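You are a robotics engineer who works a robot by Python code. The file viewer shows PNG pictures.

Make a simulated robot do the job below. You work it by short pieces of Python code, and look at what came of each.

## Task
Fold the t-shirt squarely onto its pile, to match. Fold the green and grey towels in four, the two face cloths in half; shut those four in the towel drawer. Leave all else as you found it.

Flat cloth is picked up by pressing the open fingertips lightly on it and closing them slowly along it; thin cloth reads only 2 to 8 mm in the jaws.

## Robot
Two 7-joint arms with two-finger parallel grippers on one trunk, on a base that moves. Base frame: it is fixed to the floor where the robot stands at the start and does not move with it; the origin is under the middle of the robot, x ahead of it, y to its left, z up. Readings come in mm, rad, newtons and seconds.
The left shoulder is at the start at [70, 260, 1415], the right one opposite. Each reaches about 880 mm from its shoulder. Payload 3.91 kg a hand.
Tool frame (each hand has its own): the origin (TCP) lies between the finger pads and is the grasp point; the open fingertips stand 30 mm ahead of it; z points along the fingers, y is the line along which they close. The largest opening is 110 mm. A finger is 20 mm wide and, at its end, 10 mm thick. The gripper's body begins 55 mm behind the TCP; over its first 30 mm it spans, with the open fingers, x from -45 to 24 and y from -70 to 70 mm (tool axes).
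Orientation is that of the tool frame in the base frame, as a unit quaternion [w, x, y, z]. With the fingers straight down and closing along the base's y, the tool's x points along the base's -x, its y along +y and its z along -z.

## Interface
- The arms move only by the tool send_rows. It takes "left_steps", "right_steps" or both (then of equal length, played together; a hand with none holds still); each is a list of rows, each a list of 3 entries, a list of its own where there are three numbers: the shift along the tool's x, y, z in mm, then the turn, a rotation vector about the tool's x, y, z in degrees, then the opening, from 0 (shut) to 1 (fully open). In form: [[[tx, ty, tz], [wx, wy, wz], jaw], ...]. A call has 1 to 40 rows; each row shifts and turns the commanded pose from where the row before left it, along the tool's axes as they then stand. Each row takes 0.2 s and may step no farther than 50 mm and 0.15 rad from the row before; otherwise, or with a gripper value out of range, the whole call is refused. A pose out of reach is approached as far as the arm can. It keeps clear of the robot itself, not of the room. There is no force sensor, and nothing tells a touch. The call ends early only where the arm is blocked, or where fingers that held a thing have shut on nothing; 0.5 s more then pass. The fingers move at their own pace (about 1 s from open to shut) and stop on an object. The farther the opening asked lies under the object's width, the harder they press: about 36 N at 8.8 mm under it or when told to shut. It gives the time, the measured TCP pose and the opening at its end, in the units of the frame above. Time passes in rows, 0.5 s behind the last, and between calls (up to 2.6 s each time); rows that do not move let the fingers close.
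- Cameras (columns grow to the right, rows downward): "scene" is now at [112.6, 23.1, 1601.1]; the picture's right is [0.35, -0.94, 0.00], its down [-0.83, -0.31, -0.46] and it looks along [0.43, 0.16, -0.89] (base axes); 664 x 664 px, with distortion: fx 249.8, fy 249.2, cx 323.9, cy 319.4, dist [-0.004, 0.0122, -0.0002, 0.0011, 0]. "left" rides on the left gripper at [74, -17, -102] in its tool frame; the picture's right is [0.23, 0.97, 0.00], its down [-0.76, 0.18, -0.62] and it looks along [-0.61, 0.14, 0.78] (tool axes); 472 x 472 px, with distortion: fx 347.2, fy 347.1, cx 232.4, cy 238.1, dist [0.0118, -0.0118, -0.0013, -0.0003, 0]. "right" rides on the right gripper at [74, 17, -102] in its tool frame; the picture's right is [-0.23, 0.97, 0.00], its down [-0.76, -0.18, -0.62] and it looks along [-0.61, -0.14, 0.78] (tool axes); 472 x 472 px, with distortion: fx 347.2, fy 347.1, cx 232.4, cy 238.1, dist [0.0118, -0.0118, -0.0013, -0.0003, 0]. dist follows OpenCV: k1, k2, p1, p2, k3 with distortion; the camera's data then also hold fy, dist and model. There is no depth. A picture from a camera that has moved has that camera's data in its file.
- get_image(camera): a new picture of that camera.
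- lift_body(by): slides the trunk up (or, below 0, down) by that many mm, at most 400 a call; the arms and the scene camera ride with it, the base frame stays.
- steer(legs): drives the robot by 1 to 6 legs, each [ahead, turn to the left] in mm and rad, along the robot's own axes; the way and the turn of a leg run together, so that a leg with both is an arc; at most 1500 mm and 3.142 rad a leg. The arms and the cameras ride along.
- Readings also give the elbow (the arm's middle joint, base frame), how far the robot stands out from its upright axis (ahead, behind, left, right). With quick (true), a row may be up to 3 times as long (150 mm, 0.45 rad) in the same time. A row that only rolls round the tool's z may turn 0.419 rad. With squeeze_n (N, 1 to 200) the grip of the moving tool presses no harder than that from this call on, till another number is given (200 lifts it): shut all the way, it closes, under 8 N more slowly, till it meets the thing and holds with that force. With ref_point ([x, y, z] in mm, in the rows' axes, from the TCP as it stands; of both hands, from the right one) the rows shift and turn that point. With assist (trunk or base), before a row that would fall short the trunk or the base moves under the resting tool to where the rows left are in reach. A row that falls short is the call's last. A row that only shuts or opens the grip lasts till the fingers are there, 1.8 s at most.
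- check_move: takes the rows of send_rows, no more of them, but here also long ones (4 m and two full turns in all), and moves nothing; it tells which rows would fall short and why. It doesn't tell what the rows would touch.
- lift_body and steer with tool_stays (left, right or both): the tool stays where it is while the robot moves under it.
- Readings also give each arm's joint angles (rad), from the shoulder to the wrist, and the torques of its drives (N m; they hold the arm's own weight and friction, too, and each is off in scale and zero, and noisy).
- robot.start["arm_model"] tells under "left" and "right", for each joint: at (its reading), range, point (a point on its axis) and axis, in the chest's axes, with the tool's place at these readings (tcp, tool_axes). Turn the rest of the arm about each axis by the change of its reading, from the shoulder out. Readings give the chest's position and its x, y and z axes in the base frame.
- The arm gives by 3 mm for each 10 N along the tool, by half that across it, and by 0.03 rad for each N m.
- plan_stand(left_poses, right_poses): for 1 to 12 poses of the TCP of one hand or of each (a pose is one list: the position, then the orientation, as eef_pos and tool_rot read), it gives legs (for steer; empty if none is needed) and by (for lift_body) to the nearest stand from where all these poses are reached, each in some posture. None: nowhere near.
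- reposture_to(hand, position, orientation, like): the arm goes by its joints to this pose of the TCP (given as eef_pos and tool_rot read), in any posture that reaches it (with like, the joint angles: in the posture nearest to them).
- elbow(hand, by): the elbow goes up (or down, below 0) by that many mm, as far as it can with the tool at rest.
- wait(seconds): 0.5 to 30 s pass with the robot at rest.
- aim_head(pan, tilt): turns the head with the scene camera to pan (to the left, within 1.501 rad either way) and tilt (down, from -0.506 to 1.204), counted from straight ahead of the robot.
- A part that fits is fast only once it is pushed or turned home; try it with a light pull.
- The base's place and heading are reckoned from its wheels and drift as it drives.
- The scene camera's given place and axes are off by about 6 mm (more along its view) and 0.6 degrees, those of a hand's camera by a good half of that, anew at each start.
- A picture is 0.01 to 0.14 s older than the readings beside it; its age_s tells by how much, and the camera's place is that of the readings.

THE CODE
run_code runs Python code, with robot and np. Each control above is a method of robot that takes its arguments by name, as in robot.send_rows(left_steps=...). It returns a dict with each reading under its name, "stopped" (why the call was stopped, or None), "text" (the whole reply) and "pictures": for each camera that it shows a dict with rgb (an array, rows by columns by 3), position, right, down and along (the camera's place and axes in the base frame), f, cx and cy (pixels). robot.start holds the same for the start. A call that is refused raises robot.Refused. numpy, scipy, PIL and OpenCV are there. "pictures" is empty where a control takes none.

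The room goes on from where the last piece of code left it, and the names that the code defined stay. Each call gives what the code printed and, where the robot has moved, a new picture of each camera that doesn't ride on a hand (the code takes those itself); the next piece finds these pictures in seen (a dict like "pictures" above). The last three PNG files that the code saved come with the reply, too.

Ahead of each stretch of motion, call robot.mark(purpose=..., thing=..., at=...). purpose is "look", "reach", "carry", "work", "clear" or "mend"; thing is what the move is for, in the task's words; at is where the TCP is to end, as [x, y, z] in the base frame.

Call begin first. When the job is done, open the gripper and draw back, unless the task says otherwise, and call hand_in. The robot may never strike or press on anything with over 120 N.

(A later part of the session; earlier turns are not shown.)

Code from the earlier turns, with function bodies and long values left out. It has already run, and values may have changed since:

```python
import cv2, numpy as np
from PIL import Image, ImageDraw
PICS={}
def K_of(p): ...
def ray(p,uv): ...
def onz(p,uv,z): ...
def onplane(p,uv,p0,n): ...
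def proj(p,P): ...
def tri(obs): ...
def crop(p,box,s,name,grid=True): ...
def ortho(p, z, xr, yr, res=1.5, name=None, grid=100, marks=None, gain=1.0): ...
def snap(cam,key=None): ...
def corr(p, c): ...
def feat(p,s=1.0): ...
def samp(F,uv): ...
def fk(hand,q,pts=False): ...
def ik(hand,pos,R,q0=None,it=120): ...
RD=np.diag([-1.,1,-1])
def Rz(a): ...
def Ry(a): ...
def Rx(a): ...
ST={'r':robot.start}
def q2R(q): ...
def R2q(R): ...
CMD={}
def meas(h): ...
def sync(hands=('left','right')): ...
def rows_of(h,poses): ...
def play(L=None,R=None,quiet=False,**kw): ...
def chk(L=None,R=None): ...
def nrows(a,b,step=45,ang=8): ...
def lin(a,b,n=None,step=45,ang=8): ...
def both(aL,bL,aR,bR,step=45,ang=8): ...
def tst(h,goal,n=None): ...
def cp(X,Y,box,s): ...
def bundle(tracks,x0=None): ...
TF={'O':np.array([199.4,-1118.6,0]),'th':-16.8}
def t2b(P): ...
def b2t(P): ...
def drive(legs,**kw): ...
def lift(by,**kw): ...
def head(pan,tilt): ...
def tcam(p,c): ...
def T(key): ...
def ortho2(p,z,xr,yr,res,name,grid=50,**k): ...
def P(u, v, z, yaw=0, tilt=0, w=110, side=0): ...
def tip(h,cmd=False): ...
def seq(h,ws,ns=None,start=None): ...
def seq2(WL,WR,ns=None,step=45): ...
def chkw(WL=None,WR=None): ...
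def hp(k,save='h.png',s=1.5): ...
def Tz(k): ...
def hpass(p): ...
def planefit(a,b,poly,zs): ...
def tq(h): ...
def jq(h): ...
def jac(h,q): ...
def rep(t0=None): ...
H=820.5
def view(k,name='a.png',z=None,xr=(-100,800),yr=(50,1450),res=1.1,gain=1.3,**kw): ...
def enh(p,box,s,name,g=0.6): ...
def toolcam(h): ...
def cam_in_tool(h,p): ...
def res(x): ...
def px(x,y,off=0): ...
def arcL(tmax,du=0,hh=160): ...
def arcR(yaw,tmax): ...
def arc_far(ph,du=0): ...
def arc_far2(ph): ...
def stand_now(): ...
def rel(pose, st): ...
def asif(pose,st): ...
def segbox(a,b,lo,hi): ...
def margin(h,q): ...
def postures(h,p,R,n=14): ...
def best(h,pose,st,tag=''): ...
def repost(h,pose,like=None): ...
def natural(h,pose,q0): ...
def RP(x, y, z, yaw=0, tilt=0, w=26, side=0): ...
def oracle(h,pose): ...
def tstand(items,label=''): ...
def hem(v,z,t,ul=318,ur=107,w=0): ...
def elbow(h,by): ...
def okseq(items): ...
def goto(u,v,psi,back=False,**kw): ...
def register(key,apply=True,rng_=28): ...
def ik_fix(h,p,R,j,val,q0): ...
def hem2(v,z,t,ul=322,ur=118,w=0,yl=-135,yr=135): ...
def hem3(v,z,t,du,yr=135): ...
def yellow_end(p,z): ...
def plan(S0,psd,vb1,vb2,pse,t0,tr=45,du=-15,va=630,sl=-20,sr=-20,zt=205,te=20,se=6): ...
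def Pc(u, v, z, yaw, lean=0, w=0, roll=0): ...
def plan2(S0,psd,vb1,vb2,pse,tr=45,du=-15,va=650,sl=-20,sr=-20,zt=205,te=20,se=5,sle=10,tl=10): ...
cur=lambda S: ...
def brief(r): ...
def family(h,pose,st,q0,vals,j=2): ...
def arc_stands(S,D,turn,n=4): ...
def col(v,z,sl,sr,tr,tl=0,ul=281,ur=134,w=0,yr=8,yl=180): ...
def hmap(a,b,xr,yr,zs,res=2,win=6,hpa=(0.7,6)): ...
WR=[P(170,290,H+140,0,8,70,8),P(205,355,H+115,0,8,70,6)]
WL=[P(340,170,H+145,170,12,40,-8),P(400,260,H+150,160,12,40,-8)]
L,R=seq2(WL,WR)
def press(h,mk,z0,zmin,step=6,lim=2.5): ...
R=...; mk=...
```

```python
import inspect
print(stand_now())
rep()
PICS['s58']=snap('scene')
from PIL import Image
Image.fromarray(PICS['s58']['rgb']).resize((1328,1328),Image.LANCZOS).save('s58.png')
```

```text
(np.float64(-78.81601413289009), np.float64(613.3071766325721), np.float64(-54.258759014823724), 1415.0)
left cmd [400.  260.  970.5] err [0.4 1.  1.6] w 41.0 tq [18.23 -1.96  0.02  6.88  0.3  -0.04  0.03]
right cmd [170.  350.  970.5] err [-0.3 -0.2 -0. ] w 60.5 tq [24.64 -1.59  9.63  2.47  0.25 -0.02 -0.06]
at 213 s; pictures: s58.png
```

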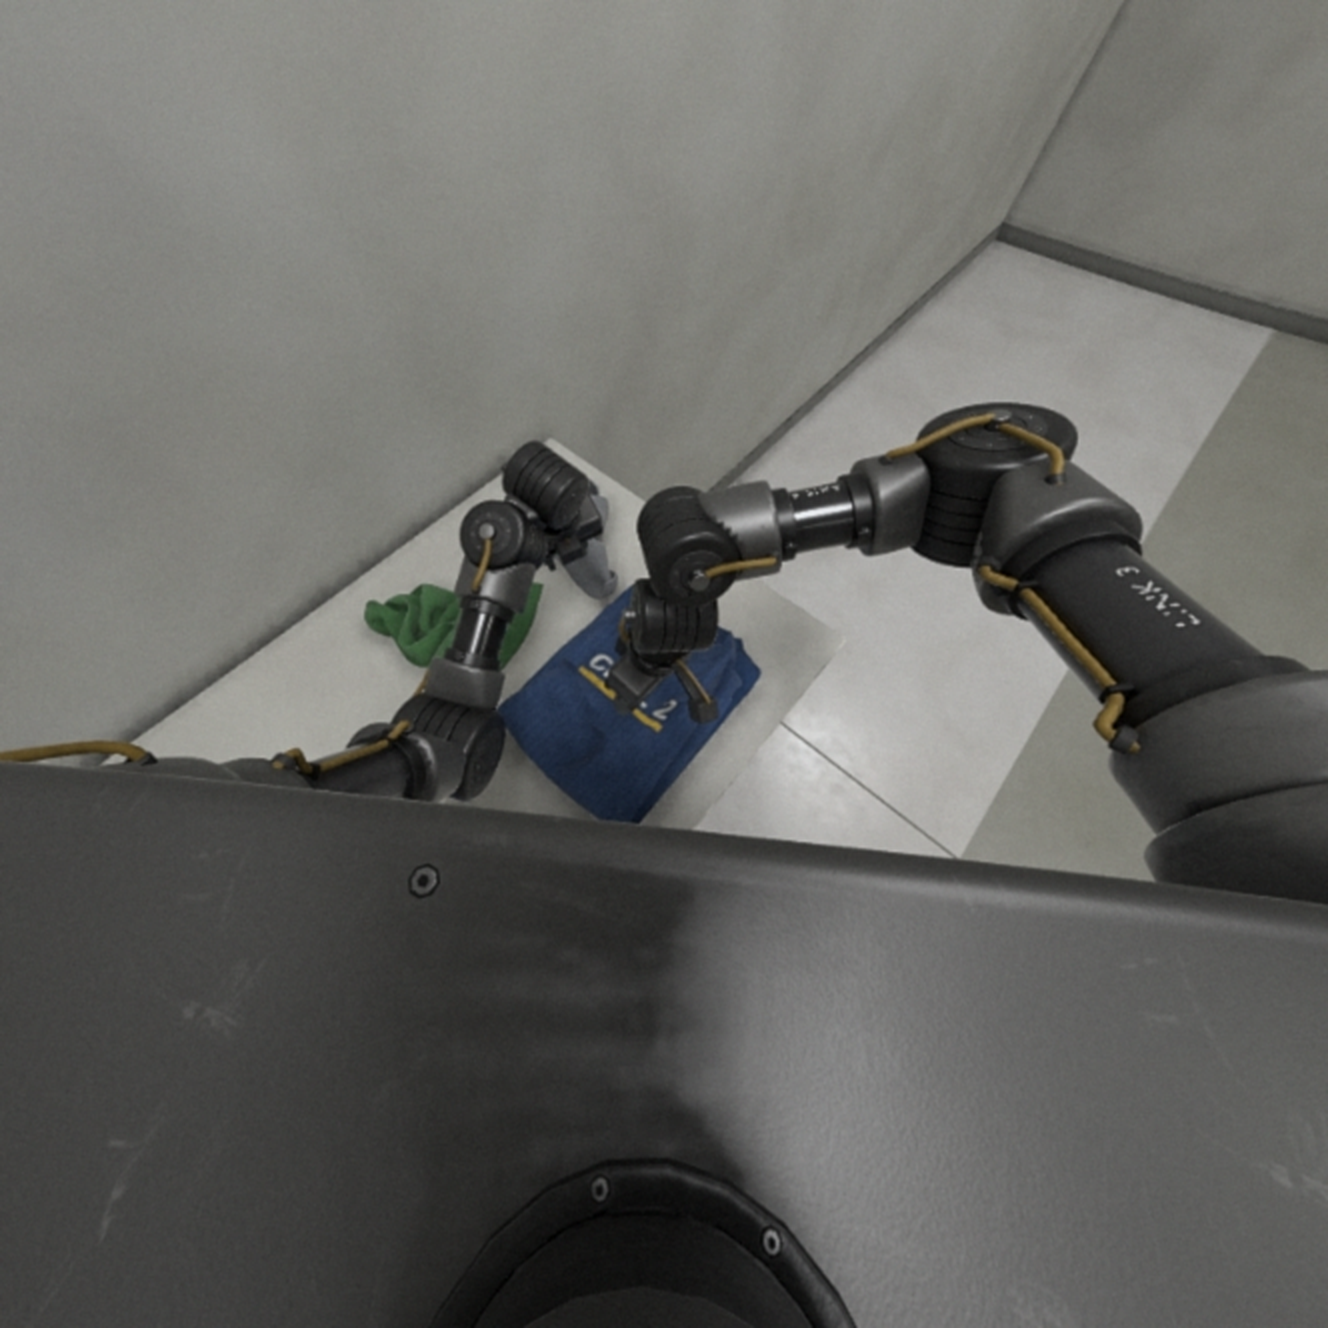

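```python
print(sorted(PICS.keys()))
hp('58','h.png')
```

```text
['l0', 'l1', 'l10', 'l11', 'l12', 'l13', 'l14', 'l15', 'l16', 'l17', 'l18', 'l20', 'l21', 'l22', 'l23', 'l24', 'l25', 'l26', 'l27', 'l28', 'l29', 'l3', 'l30', 'l31', 'l32', 'l33', 'l34', 'l35', 'l36', 'l37', 'l38', 'l39', 'l4', 'l40', 'l43', 'l44', 'l45', 'l46', 'l47', 'l49', 'l5', 'l50', 'l51', 'l52', 'l53', 'l54', 'l55', 'l56', 'l57', 'l6', 'l7', 'l8', 'l9', 'r0', 'r1', 'r10', 'r11', 'r12', 'r13', 'r14', 'r15', 'r16', 'r17', 'r18', 'r20', 'r21', 'r22', 'r23', 'r24', 'r25', 'r26', 'r27', 'r28', 'r29', 'r3', 'r30', 'r31', 'r32', 'r33', 'r34', 'r35', 'r36', 'r37', 'r38', 'r39', 'r4', 'r40', 'r43', 'r44', 'r45', 'r46', 'r47', 'r49', 'r5', 'r50', 'r51', 'r52', 'r53', 'r54', 'r55', 'r56', 'r57', 'r6', 'r7', 'r8', 'r9', 's0', 's1', 's10', 's11', 's12', 's13', 's14', 's15', 's19', 's2', 's20', 's21', 's22', 's26', 's28', 's29', 's3', 's30', 's31', 's32', 's33', 's46', 's47', 's48', 's49', 's5', 's50', 's51', 's52', 's53', 's54', 's55', 's56', 's57', 's58', 's8', 's9']
at 213 s; pictures: h.png
```

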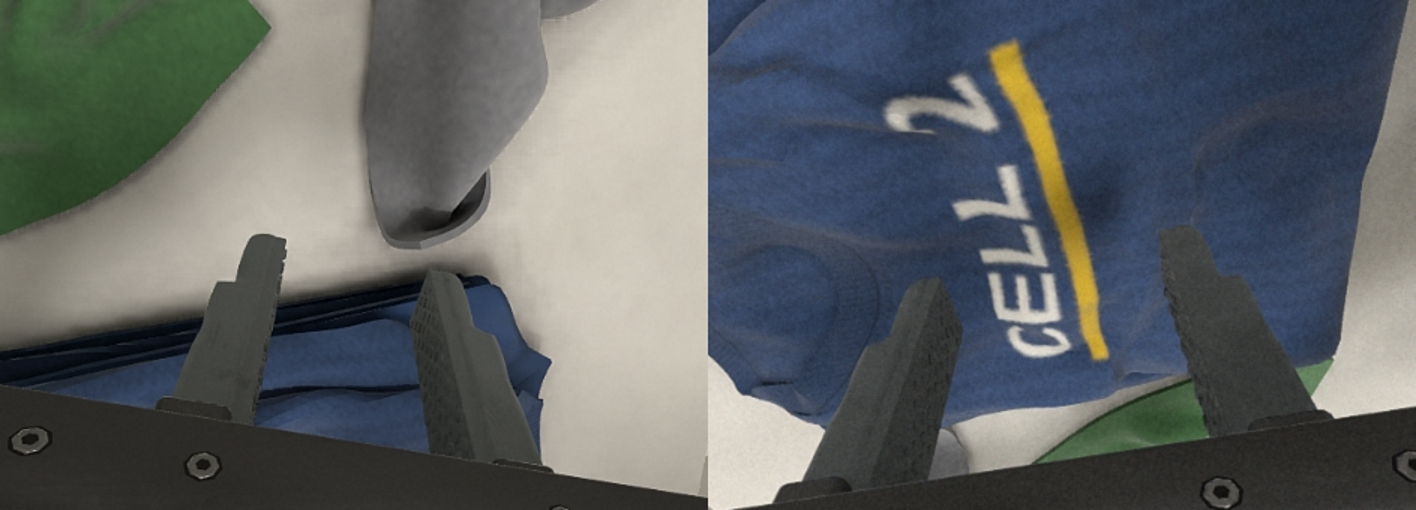

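```python
def greenfrac(p):
    a=p['rgb'].astype(int); m=(a[...,1]>a[...,0]+15)&(a[...,1]>a[...,2]+15); return m.sum()
sc=sorted([(greenfrac(PICS[k]),k) for k in PICS if k[0]!='s'],reverse=True)[:12]; print(sc)
ss=sorted([(greenfrac(PICS[k]),k) for k in PICS if k[0]=='s'],reverse=True)[:12]; print(ss)
ims=[]
for _,k in sc[:6]:
    I=Image.fromarray(PICS[k]['rgb']); ImageDraw.Draw(I).text((5,5),k,fill=(255,0,0)); ims.append(np.array(I))
Image.fromarray(np.vstack([np.hstack(ims[:3]),np.hstack(ims[3:6])])).save('a.png')
ims=[]
for _,k in ss[:4]:
    im=ortho(T(k),H+5,(330,780),(-20,620),res=0.9,name='t.png',grid=100,gain=1.4); I=Image.open('t.png'); ImageDraw.Draw(I).text((30,20),k,fill=(0,0,255)); ims.append(np.array(I))
Image.fromarray(np.vstack([np.hstack(ims[:2]),np.hstack(ims[2:4])])).save('b.png')
```

```text
[(np.int64(18860), 'l58'), (np.int64(18727), 'l55'), (np.int64(18645), 'l57'), (np.int64(18531), 'l56'), (np.int64(14185), 'l22'), (np.int64(10510), 'l25'), (np.int64(10285), 'r18'), (np.int64(9260), 'l33'), (np.int64(6996), 'r21'), (np.int64(6145), 'r20'), (np.int64(5834), 'r46'), (np.int64(4341), 'l30')]
[(np.int64(3548), 's0'), (np.int64(3116), 's51'), (np.int64(3070), 's50'), (np.int64(2886), 's21'), (np.int64(2878), 's20'), (np.int64(2654), 's49'), (np.int64(2051), 's28'), (np.int64(2051), 's26'), (np.int64(1905), 's52'), (np.int64(1870), 's32'), (np.int64(1866), 's46'), (np.int64(1798), 's33')]
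at 213 s; pictures: a.png, t.png, b.png
```

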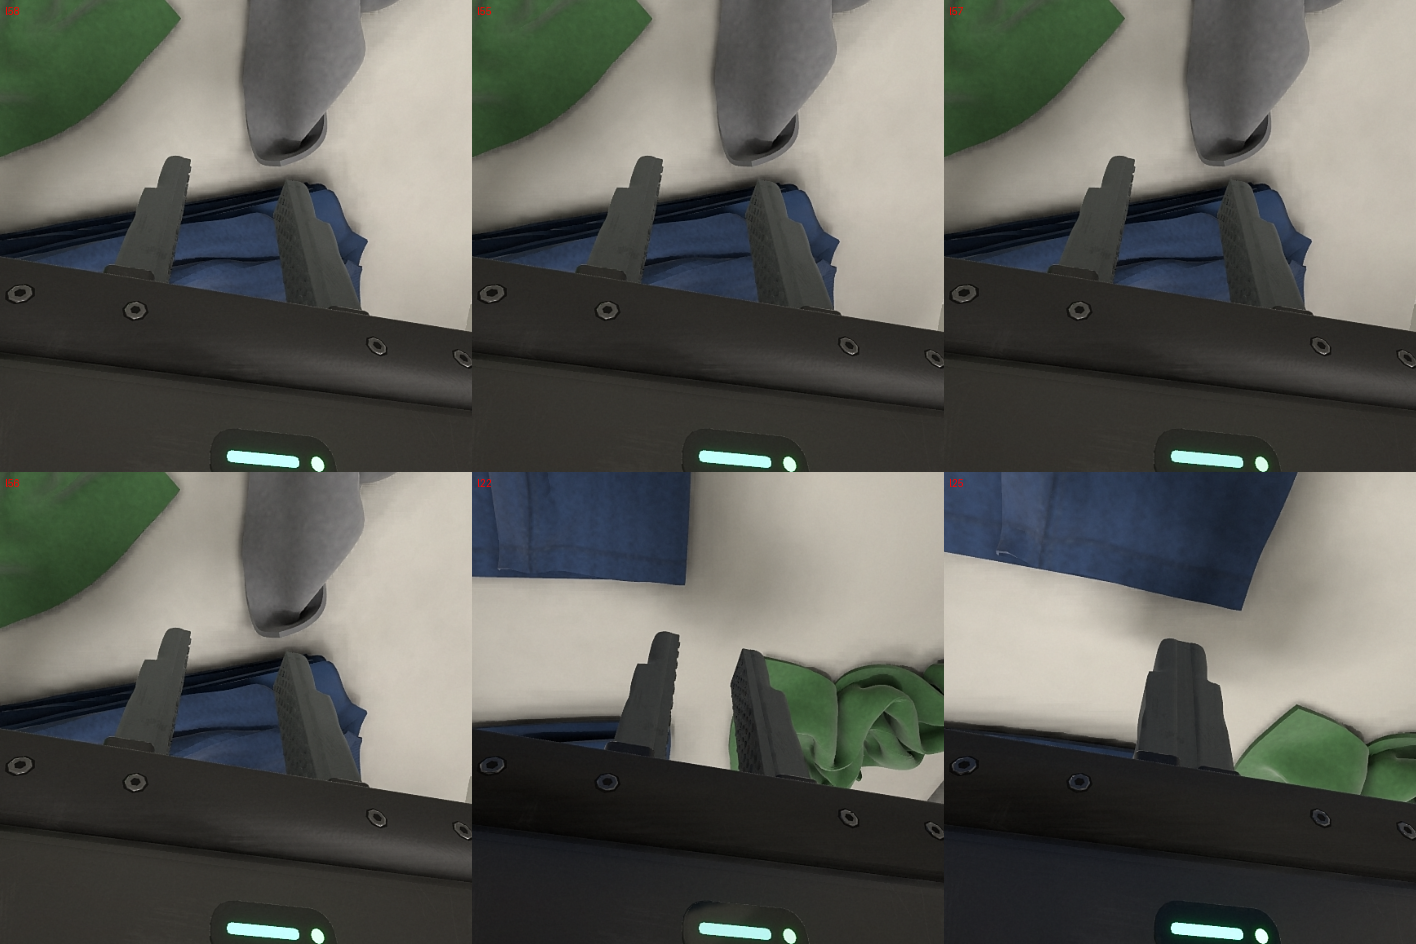

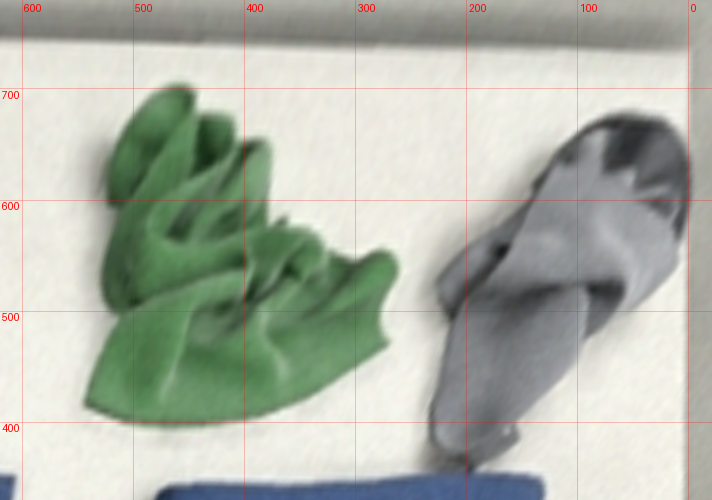

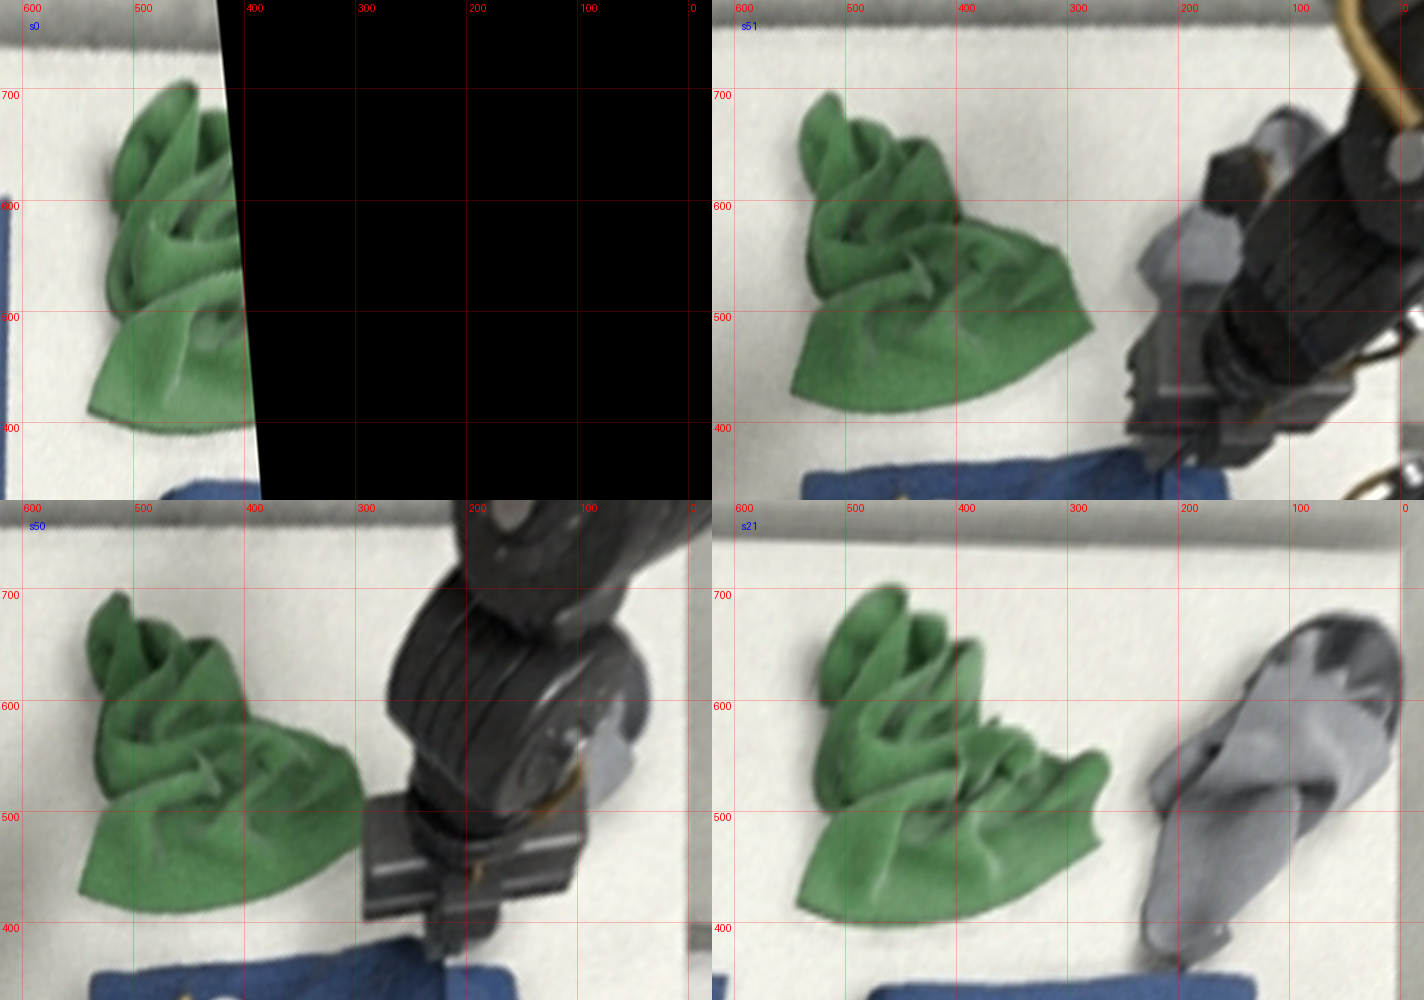

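```python
A=np.array([425,545.]);B=np.array([490,280.])
def dirv(a): return np.array([np.cos(np.radians(a)),np.sin(np.radians(a))])
def stpose(st,x,y,z,yaw=0,tilt=0,w=0,side=0):
    c=t2b([st[0],st[1],0]); M=Rz(st[2]+TF['th']); R=M@Ry(-tilt)@Rx(side)@Rz(yaw)@RD
    return (c+M@np.array([x,y,z])-30*R[:,2],R,w/110)
for st in [(-46,590,-15,1415),(-30,578,-15,1415),(-30,578,-18,1415)]:
    a=A+35*dirv(-61); b=B+35*dirv(74)
    items=[(P(*a,H+90,29,10,45),P(*b,H+90,-16,10,45),st),(P(*a,H+40,29,0,45),P(*b,H+40,-16,0,45),st),(P(*a,H,29,0,45),P(*b,H,-16,0,45),st)]
    for z,t in [(100,10),(200,30),(300,45),(400,60),(480,70),(550,75),(620,80)]:
        items.append((stpose(st,580,130,H+z,45,t),stpose(st,580,-130,H+z,-45,t),st))
    print(st,[rel(items[2][i],st)[0].round() for i in (0,1)],okseq(items))
print(robot.start['arm_model']['left'])
```

```text
(-46, 590, -15, 1415) [array([ 491.,   53., -564.]), array([ 599., -126., -564.])] l:1, 2, 3, 4, 5, 6, 7, 8, 9, 10  meet the robot's body | r:5, 6, 7, 8, 9, 10 (1 is at the shoulder)
(-30, 578, -15, 1415) [array([ 472.,   61., -564.]), array([ 580., -118., -564.])] l:1, 2, 3, 4, 5, 6, 7, 8, 9, 10  meet the robot's body
(-30, 578, -18, 1415) [array([ 469.,   85., -564.]), array([ 585.,  -88., -564.])] l:1, 2, 3, 4, 5, 6, 7, 8, 9, 10  meet the robot's body | r:5, 6, 7, 8, 9, 10 (1 is at the shoulder)
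{'at': [0.18431, 0.0192, 0.08936, 1.58441, 0.01641, -1.76959, -0.10664], 'range': [[-1.15192, 2.96706], [-0.40143, 2.56563], [-2.56563, 2.56563], [0.03491, 2.51327], [-1.46608, 1.46608], [-2.00713, 2.00713], [-3.00197, 3.00197]], 'point': [[69.8, 187.7, 0.1], [69.8, 260.0, 0.1], [90.7, 262.2, -111.5], [169.6, 270.1, -366.1], [402.2, 291.3, -350.6], [477.8, 299.5, -335.3], [477.8, 299.5, -390.3]], 'axis': [[0.0, -1.0, -0.0001], [0.983, 0.0, 0.1834], [-0.1834, -0.0192, 0.9829], [0.0911, -0.9958, -0.0025], [-0.1966, -0.0204, 0.9803], [0.1072, -0.9942, 0.0008], [-0.0003, 0.0007, 1.0]], 'slides': [False, False, False, False, False, False, False], 'tcp': [477.8, 299.4, -525.3], 'tool_axes': [[-1.0, -0.0008, -0.0003], [-0.0008, 1.0, -0.0007], [0.0003, -0.0007, -1.0]]}
at 213 s; pictures: scene
```

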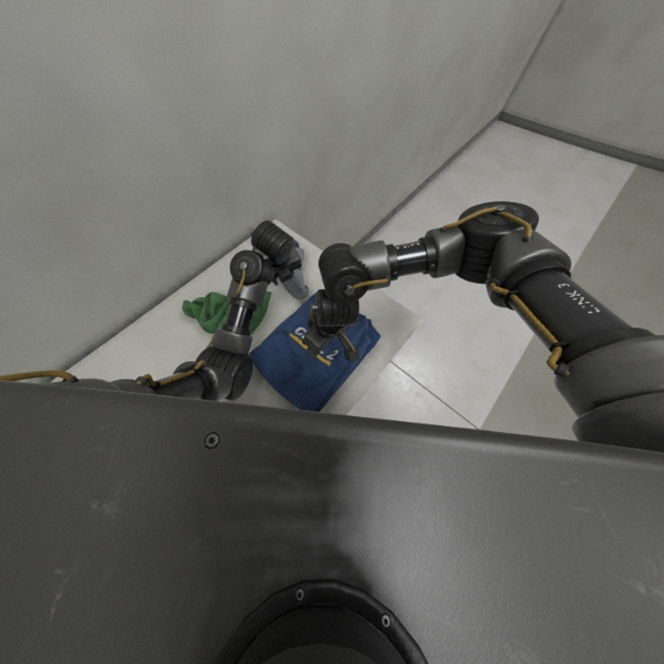

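```python
S0=stand_now()
for h in ('left','right'): print(h,rel(CMD[h],S0)[0].round(),jq(h))
for st in [(-30,578,-15,1415),(-30,578,-18,1415),(-20,560,-15,1415),(-20,540,-12,1415)]:
    a=A+35*dirv(-61); b=B+35*dirv(74)
    items=[(stpose(st,520,220,H+130,130,5),stpose(st,450,-130,H+140,25,10),st),(P(*a,H+90,29,10,45),P(*b,H+90,-16,10,45),st),(P(*a,H+40,29,0,45),P(*b,H+40,-16,0,45),st),(P(*a,H,29,0,45),P(*b,H,-16,0,45),st)]
    for z,t in [(100,10),(200,30),(300,45),(400,60),(480,70),(550,75),(620,80)]:
        items.append((stpose(st,580,130,H+z,45,t),stpose(st,580,-130,H+z,-45,t),st))
    print(st,[rel(items[2][i],st)[0].round() for i in (0,1)],okseq(items))
```

```text
left [ 559.  180. -415.] [ 0.375 -0.042 -0.148  1.669 -0.417 -1.841 -2.012]
right [ 359.   43. -415.] [ 1.292 -0.021 -1.81   1.817 -1.234 -0.367  2.407]
(-30, 578, -15, 1415) [array([ 472.,   61., -524.]), array([ 580., -118., -524.])] l:1, 2, 3, 4, 5, 6, 7, 8, 9, 10, 11  meet the robot's body
(-30, 578, -18, 1415) [array([ 469.,   85., -524.]), array([ 585.,  -88., -524.])] l:1, 2, 3, 4, 5, 6, 7, 8, 9, 10, 11  meet the robot's body | r:6, 7, 8, 9, 10, 11 (1 is at the shoulder)
(-20, 560, -15, 1415) [array([ 458.,   76., -524.]), array([ 566., -103., -524.])] l:1, 2, 3, 4, 5, 6, 7, 8, 9, 10, 11  meet the robot's body
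(-20, 540, -12, 1415) [array([ 457.,   71., -524.]), array([ 555., -113., -524.])] l:1, 2, 3, 4, 5, 6, 7, 8, 9, 10, 11  meet the robot's body
at 213 s; pictures: scene
```

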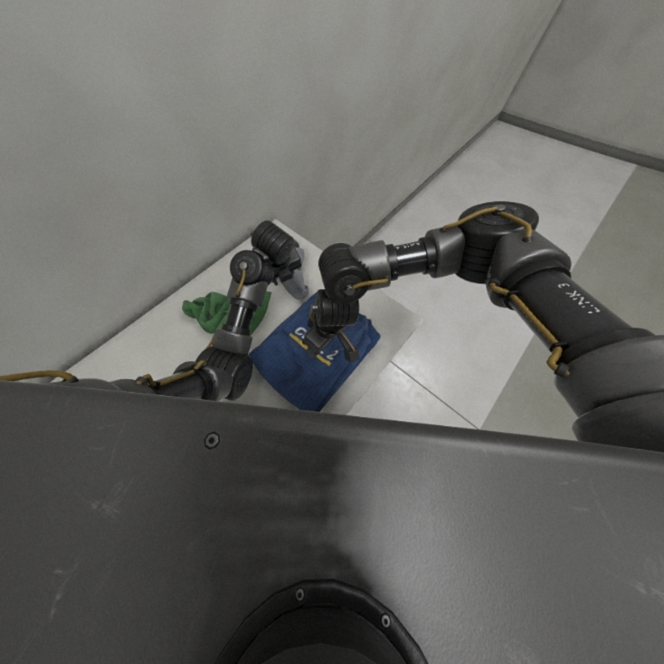

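```python
for st in [(-46,590,-15,1415),(-30,578,-15,1415),(-20,560,-15,1415),(-20,540,-12,1415)]:
    a=A+35*dirv(-61); b=B+35*dirv(74)
    items=[(stpose(st,520,220,H+130,-50,15),stpose(st,450,-130,H+140,25,10),st),(P(*a,H+90,29,10,45),P(*b,H+90,-16,10,45),st),(P(*a,H+40,29,0,45),P(*b,H+40,-16,0,45),st),(P(*a,H,29,0,45),P(*b,H,-16,0,45),st)]
    for z,t in [(100,10),(200,30),(300,45),(400,60),(480,70),(550,75),(620,80)]:
        items.append((stpose(st,580,130,H+z,45,t),stpose(st,580,-130,H+z,-45,t),st))
    print(st,[rel(items[2][i],st)[0].round() for i in (0,1)],okseq(items))
```

```text
(-46, 590, -15, 1415) [array([ 491.,   53., -524.]), array([ 599., -126., -524.])] l:2, 3, 4, 5, 6, 7, 8, 9, 10, 11  meet the robot's body | r:6, 7, 8, 9, 10, 11 (1 is at the shoulder)
(-30, 578, -15, 1415) [array([ 472.,   61., -524.]), array([ 580., -118., -524.])] l:2, 3, 4, 5, 6, 7, 8, 9, 10, 11  meet the robot's body
(-20, 560, -15, 1415) [array([ 458.,   76., -524.]), array([ 566., -103., -524.])] l:2, 3, 4, 5, 6, 7, 8, 9, 10, 11  meet the robot's body
(-20, 540, -12, 1415) [array([ 457.,   71., -524.]), array([ 555., -113., -524.])] l:2, 3, 4, 5, 6, 7, 8, 9, 10, 11  meet the robot's body
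at 213 s; pictures: scene
```

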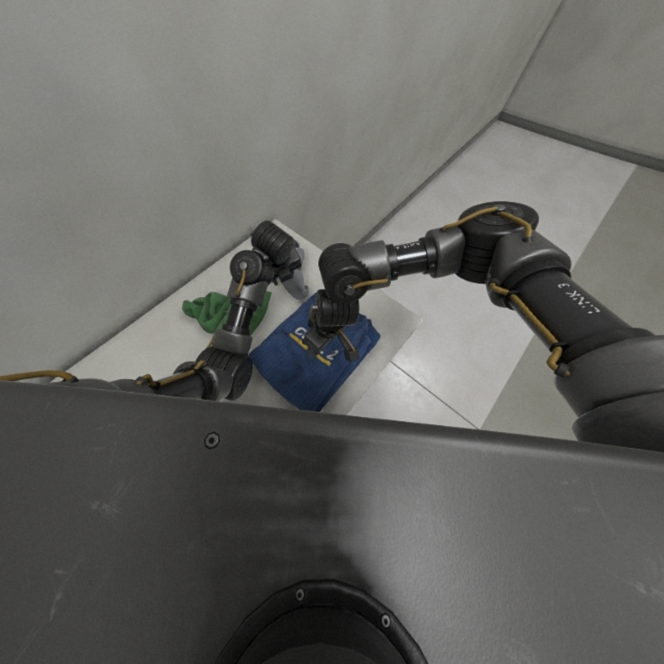

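```python
st=S0
def tl(ws,h='left'):
    t=robot.check_move(**{h+'_steps':rows_of(h,ws)})['text']; return 'OK' if 'short' not in t else t
for y in (60,90,120,150):
    print(y,tl([RP(520,220,H+130,-50,15),RP(470,200,H+90,44,10),RP(470,y,H+40,44,0),RP(470,y,H,44,0)]))
ws=[RP(520,220,H+130,-50,15),RP(470,200,H+90,44,10),RP(470,150,H,44,0)]+[RP(580,130,H+z,45,t) for z,t in [(100,10),(200,30),(300,45),(400,60),(480,70),(550,75),(620,80)]]
print(tl(ws))
```

```text
60 left hand would fall short: row 2, 3, 4 (row 2: the arm would meet the robot's body; short by 54.0 mm and 1.361 rad; another posture of the arm reaches the last pose; with assist the robot looks for a place from which the rows are in reach)
90 left hand would fall short: row 2, 3, 4 (row 2: the arm would meet the robot's body; short by 54.0 mm and 1.361 rad; another posture of the arm reaches the last pose; with assist the robot looks for a place from which the rows are in reach)
120 left hand would fall short: row 2, 3, 4 (row 2: the arm would meet the robot's body; short by 54.0 mm and 1.361 rad; another posture of the arm reaches the last pose; with assist the robot looks for a place from which the rows are in reach)
150 left hand would fall short: row 2, 3, 4 (row 2: the arm would meet the robot's body; short by 54.0 mm and 1.361 rad; another posture of the arm reaches the last pose; with assist the robot looks for a place from which the rows are in reach)
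left hand would fall short: row 2, 3, 4, 5, 6, 7, 8, 9, 10 (row 2: the arm would meet the robot's body; short by 54.0 mm and 1.361 rad; another posture of the arm reaches the last pose; with assist the robot looks for a place from which the rows are in reach)
at 213 s; pictures: scene
```

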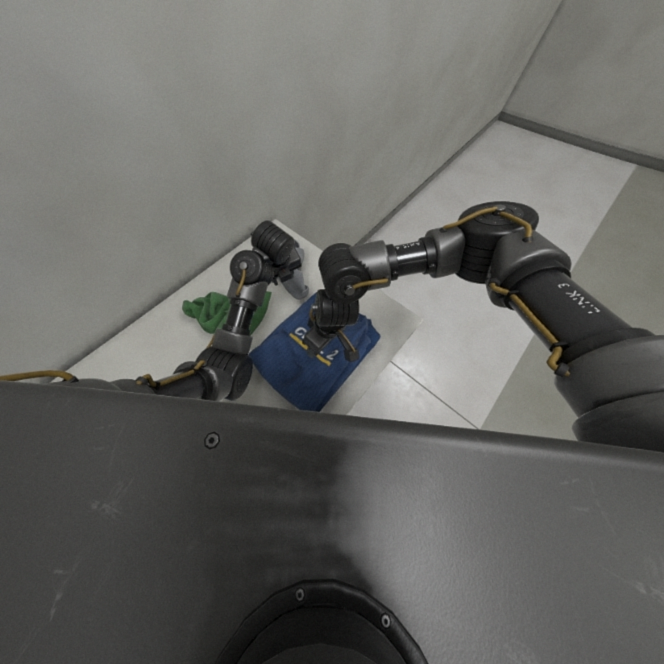

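```python
for st in [(-46,590,-15,1415),(-30,578,-15,1415),(-20,560,-15,1415)]:
    a=A+35*dirv(-61); b=B+35*dirv(74)
    items=[(stpose(st,550,190,H+120,-70,22),stpose(st,450,-60,H+140,35,10),st),(stpose(st,520,130,H+90,10,28),stpose(st,520,-110,H+120,15,10),st),(P(*a,H+60,29,15,45),P(*b,H+60,-16,10,45),st),(P(*a,H+30,29,0,45),P(*b,H+30,-16,0,45),st),(P(*a,H,29,0,45),P(*b,H,-16,0,45),st)]
    for z,t in [(100,25),(200,40),(300,55),(400,65),(480,75),(550,80),(620,85)]:
        items.append((stpose(st,580,130,H+z,45,t),stpose(st,580,-130,H+z,-45,t),st))
    print(st,[rel(items[2][i],st)[0].round() for i in (0,1)],okseq(items))
```

```text
(-46, 590, -15, 1415) [array([ 483.,   51., -506.]), array([ 594., -127., -505.])] r:7 (1 is at the shoulder)
(-30, 578, -15, 1415) [array([ 465.,   59., -506.]), array([ 575., -120., -505.])] OK
(-20, 560, -15, 1415) [array([ 451.,   73., -506.]), array([ 561., -105., -505.])] OK
at 213 s; pictures: scene
```

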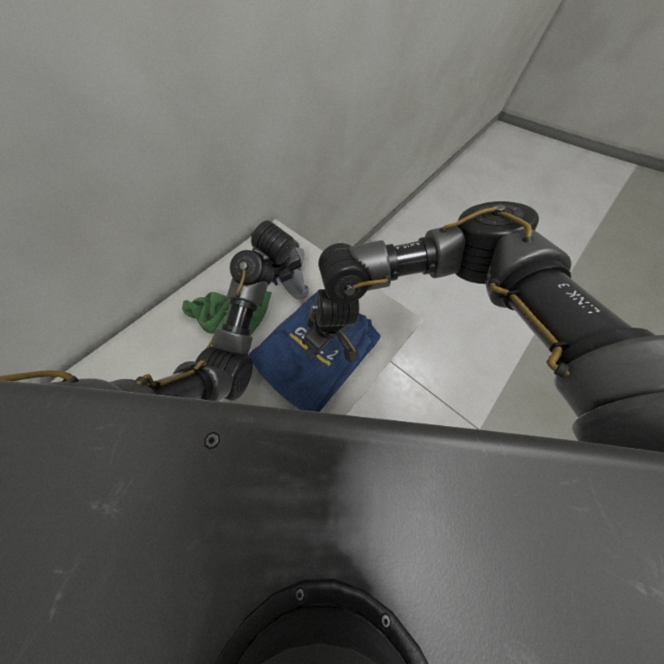

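```python
robot.mark(purpose='reach',thing='green towel',at=[float(x) for x in t2b([*A,H+30])])
drive([[70,float(np.radians(39))]])
PICS['s59']=snap('scene'); register('s59'); print(stand_now())
ortho(T('s59'),H+4,(100,800),(-20,900),res=0.8,name='a.png',grid=100,gain=1.4)
```

```text
t=215.5 stopped=None
 left: pos [915.7, -705.9, 1001.4] err [0.0, 0.0, 0.0] w 41.0 elbow [673.0, -489.0, 1075.0] q [0.374, -0.042, -0.148, 1.67, -0.417, -1.843, -2.012]
 right: pos [674.1, -720.1, 999.6] err [0.0, 0.0, 0.0] w 60.5 elbow [599.0, -984.0, 1303.0] q [1.29, -0.021, -1.808, 1.813, -1.234, -0.363, 2.402]
 base [346.0, -570.3, -0.544] chest z 1415.0 out [600.0, 280.0, 320.0, 320.0]
 base in table frame [-24. 573.] -15.7
register [-1.68  2.25  0.43] {'far': (29, 0.1), 'right': (13, -0.2), 'left': (0, 0.0)}
(np.float64(-23.35362027061356), np.float64(572.5165512558085), np.float64(-15.268334863554001), 1415.0)
at 216 s; pictures: scene, a.png
```

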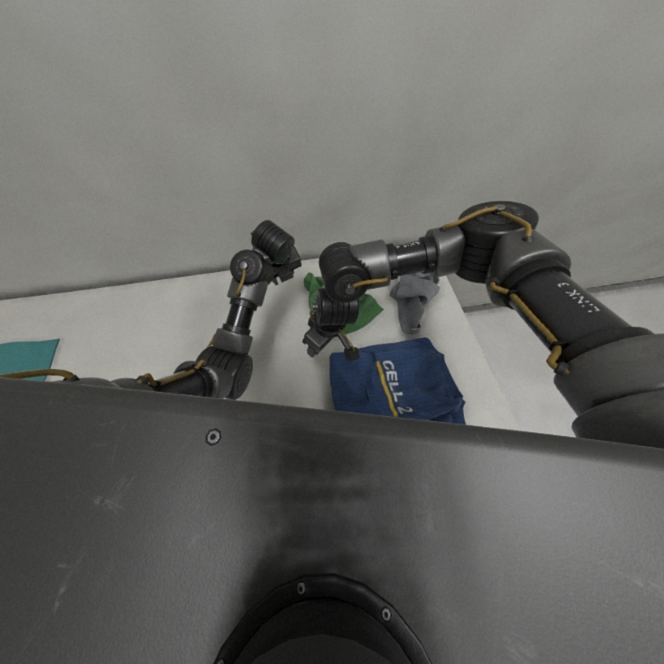

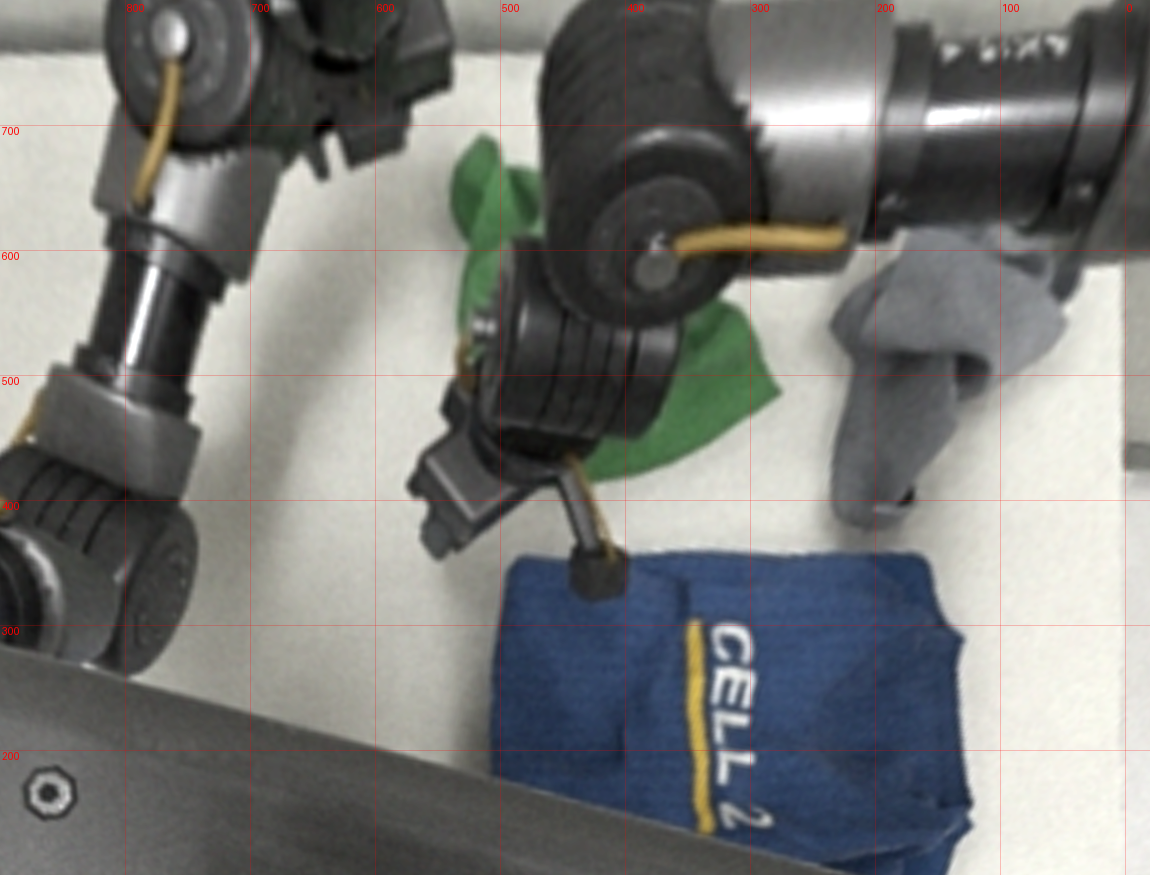

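```python
a=A+25*dirv(-61); b=B+25*dirv(74)
WL=[RP(550,190,H+120,-70,22,50),RP(510,140,H+90,10,28,50),P(*a,H+50,29,8,50)]
WR=[RP(450,-60,H+140,35,10,55),RP(520,-110,H+110,15,8,50),P(*b,H+50,-16,0,50)]
L,R=seq2(WL,WR); print(len(L))
if 'short' not in chk(L,R)['text']:
    play(L,R); hp('60'); 
    o1=ortho(T('l60'),H+4,(380,560),(440,620),res=0.3,name='t1.png',grid=20,gain=1.2)
    o2=ortho(T('r60'),H+4,(430,610),(220,400),res=0.3,name='t2.png',grid=20,gain=1.2)
    Image.fromarray(np.hstack([np.array(Image.open('t1.png')),np.array(Image.open('t2.png'))])).save('a.png'); hp('60')
```

```text
26
every row is in reach
t=221.2 stopped=None
 left: pos [771.0, -742.7, 900.2] err [-0.3, 0.1, -0.0] w 50.0 elbow [659.0, -479.0, 1067.0] q [0.361, 0.017, -0.99, 1.499, 1.197, -1.763, 0.55]
 right: pos [772.2, -971.3, 899.9] err [-0.6, -0.3, -0.6] w 51.5 elbow [570.0, -1018.0, 1277.0] q [1.225, 0.094, -1.89, 0.916, -1.082, -0.066, 2.442]
 base [345.9, -570.3, -0.544] chest z 1415.0 out [630.0, 280.0, 330.0, 350.0]
 ** left joints allow a turn about the tool's z of : [5.061, -2.618]
 ** right joints allow a turn about the tool's z of : [3.491, -5.934]
at 221 s; pictures: scene, t2.png, a.png, h.png
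```

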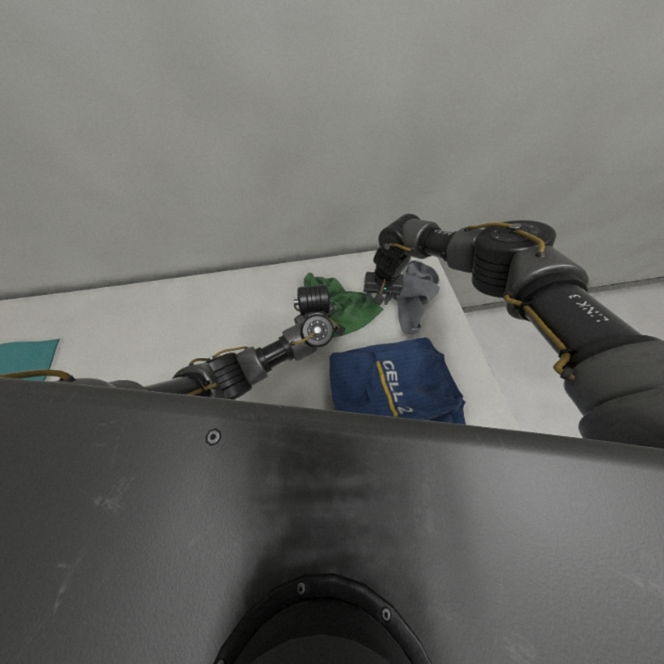

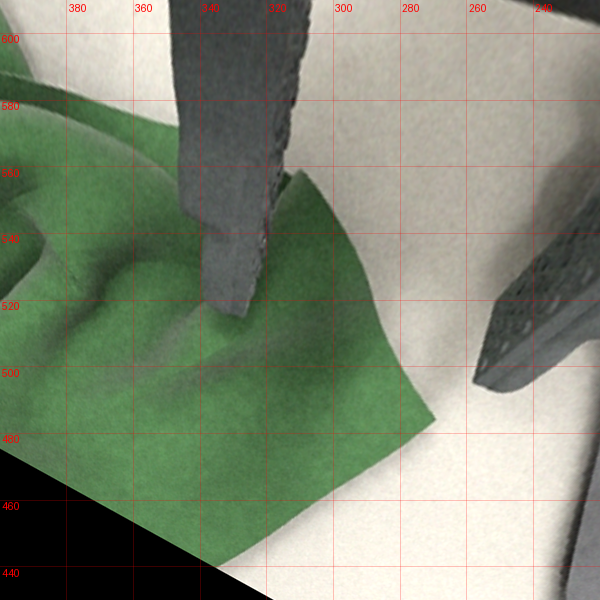

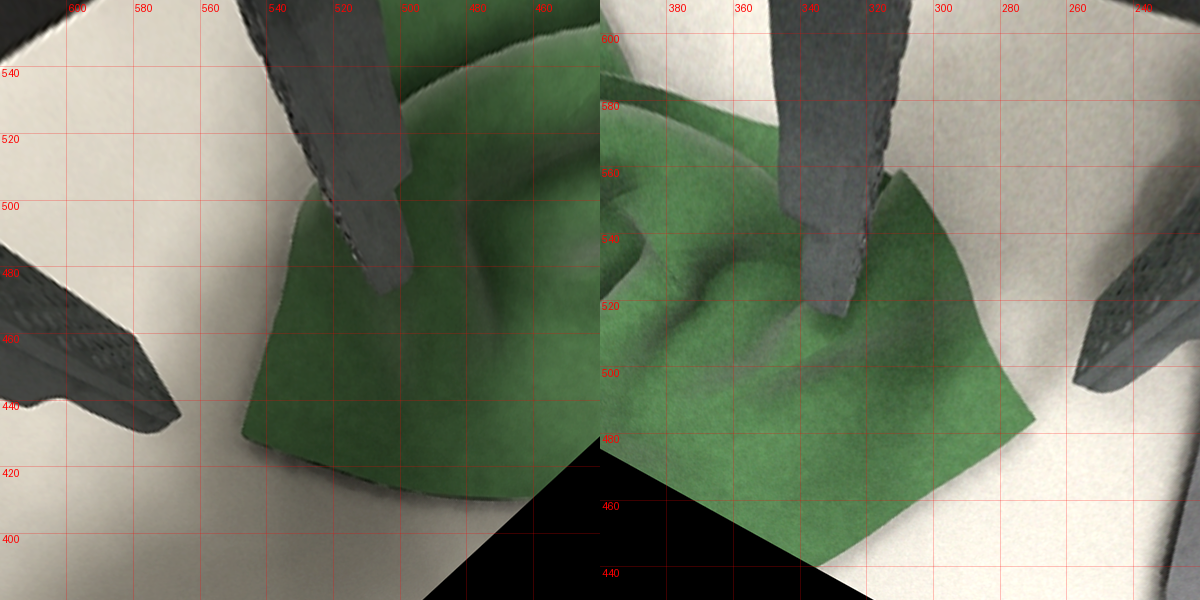

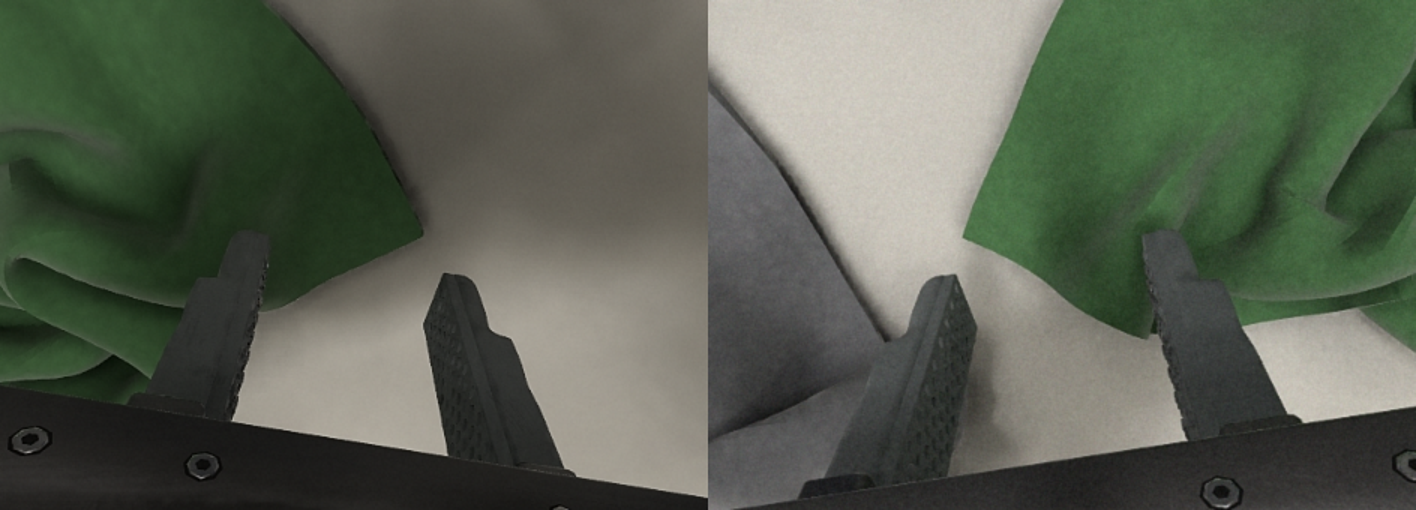

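```python
print(tri([(T('r60'),px(963,237,708)),(T('l58'),px(270,27))]))
A=np.array([429,547.]);B=np.array([484,269.5]); dA=dirv(-60); dB=dirv(79); yA=30;yB=-11
def bite(c,d,inner,w): return c+d*(inner-w/2)
W0=42;IN=53
mkL=lambda z,w=W0:P(*bite(A,dA,IN,w),z,yA,0,w)
mkR=lambda z,w=W0:P(*bite(B,dB,IN,w),z,yB,0,w)
L,R=seq2([mkL(H+20),mkL(H+3)],[mkR(H+20),mkR(H+3)],[2,2])
if 'short' not in chk(L,R)['text']:
    play(L,R); rep(); hp('61')
```

```text
(array([484.538, 273.383, 831.087]), [[4.1, 2.6], [2.2, 3.5]])
every row is in reach
t=223.1 stopped=None
 left: pos [780.9, -750.1, 854.5] err [-1.0, -0.3, 1.0] w 42.1 elbow [611.0, -505.0, 1062.0] q [0.262, -0.134, -0.56, 1.319, 0.646, -1.621, 0.717]
 right: pos [765.1, -971.8, 855.7] err [-0.3, 0.4, 2.2] w 42.5 elbow [569.0, -996.1, 1249.0] q [1.148, 0.044, -1.946, 0.761, -0.995, -0.023, 2.288]
 base [345.9, -570.3, -0.544] chest z 1414.9 out [620.0, 280.0, 320.0, 330.0]
 ** left joints allow a turn about the tool's z of : [6.283, 0.0]
 ** right joints allow a turn about the tool's z of : [3.316, -5.76]
left cmd [445.  519.3 823.5] err [-0.8 -0.6  1. ] w 42.1 tq [13.76 -6.73 -0.35  6.21  0.16 -0.23  0.02]
right cmd [490.1 300.9 823.5] err [-0.3  0.5  2.2] w 42.5 tq [26.39 -1.68  4.61  0.6   0.23 -0.13  0.04]
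at 223 s; pictures: scene, h.png
```

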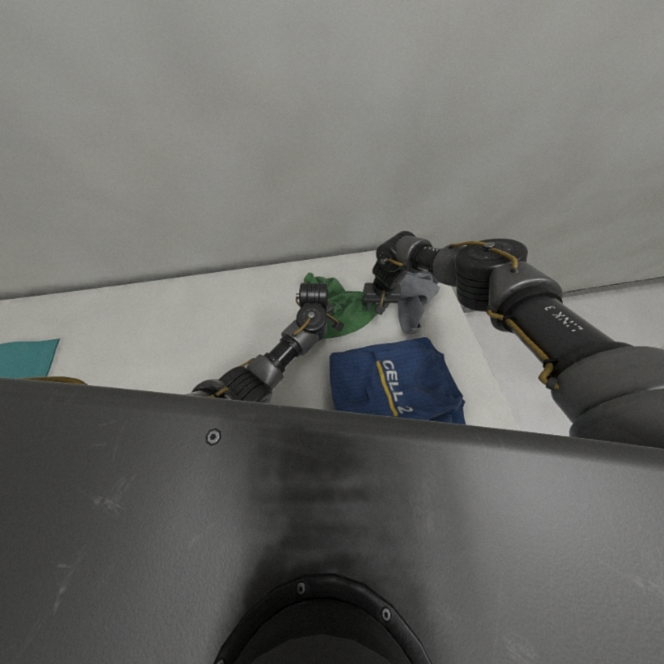

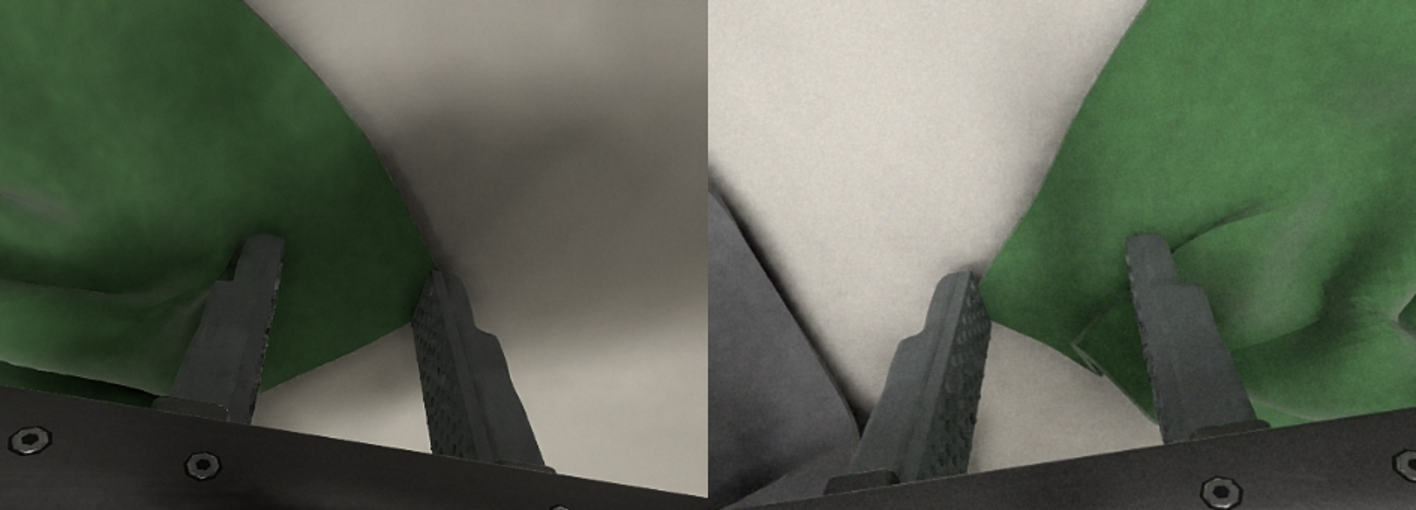

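```python
enh(PICS['r61'],(140,100,400,310),5,'a.png',0.7)
ortho(T('r61'),H+4,(450,570),(250,370),res=0.15,name='b.png',grid=10,gain=1.3)
```

```text
at 223 s; pictures: a.png, b.png
```

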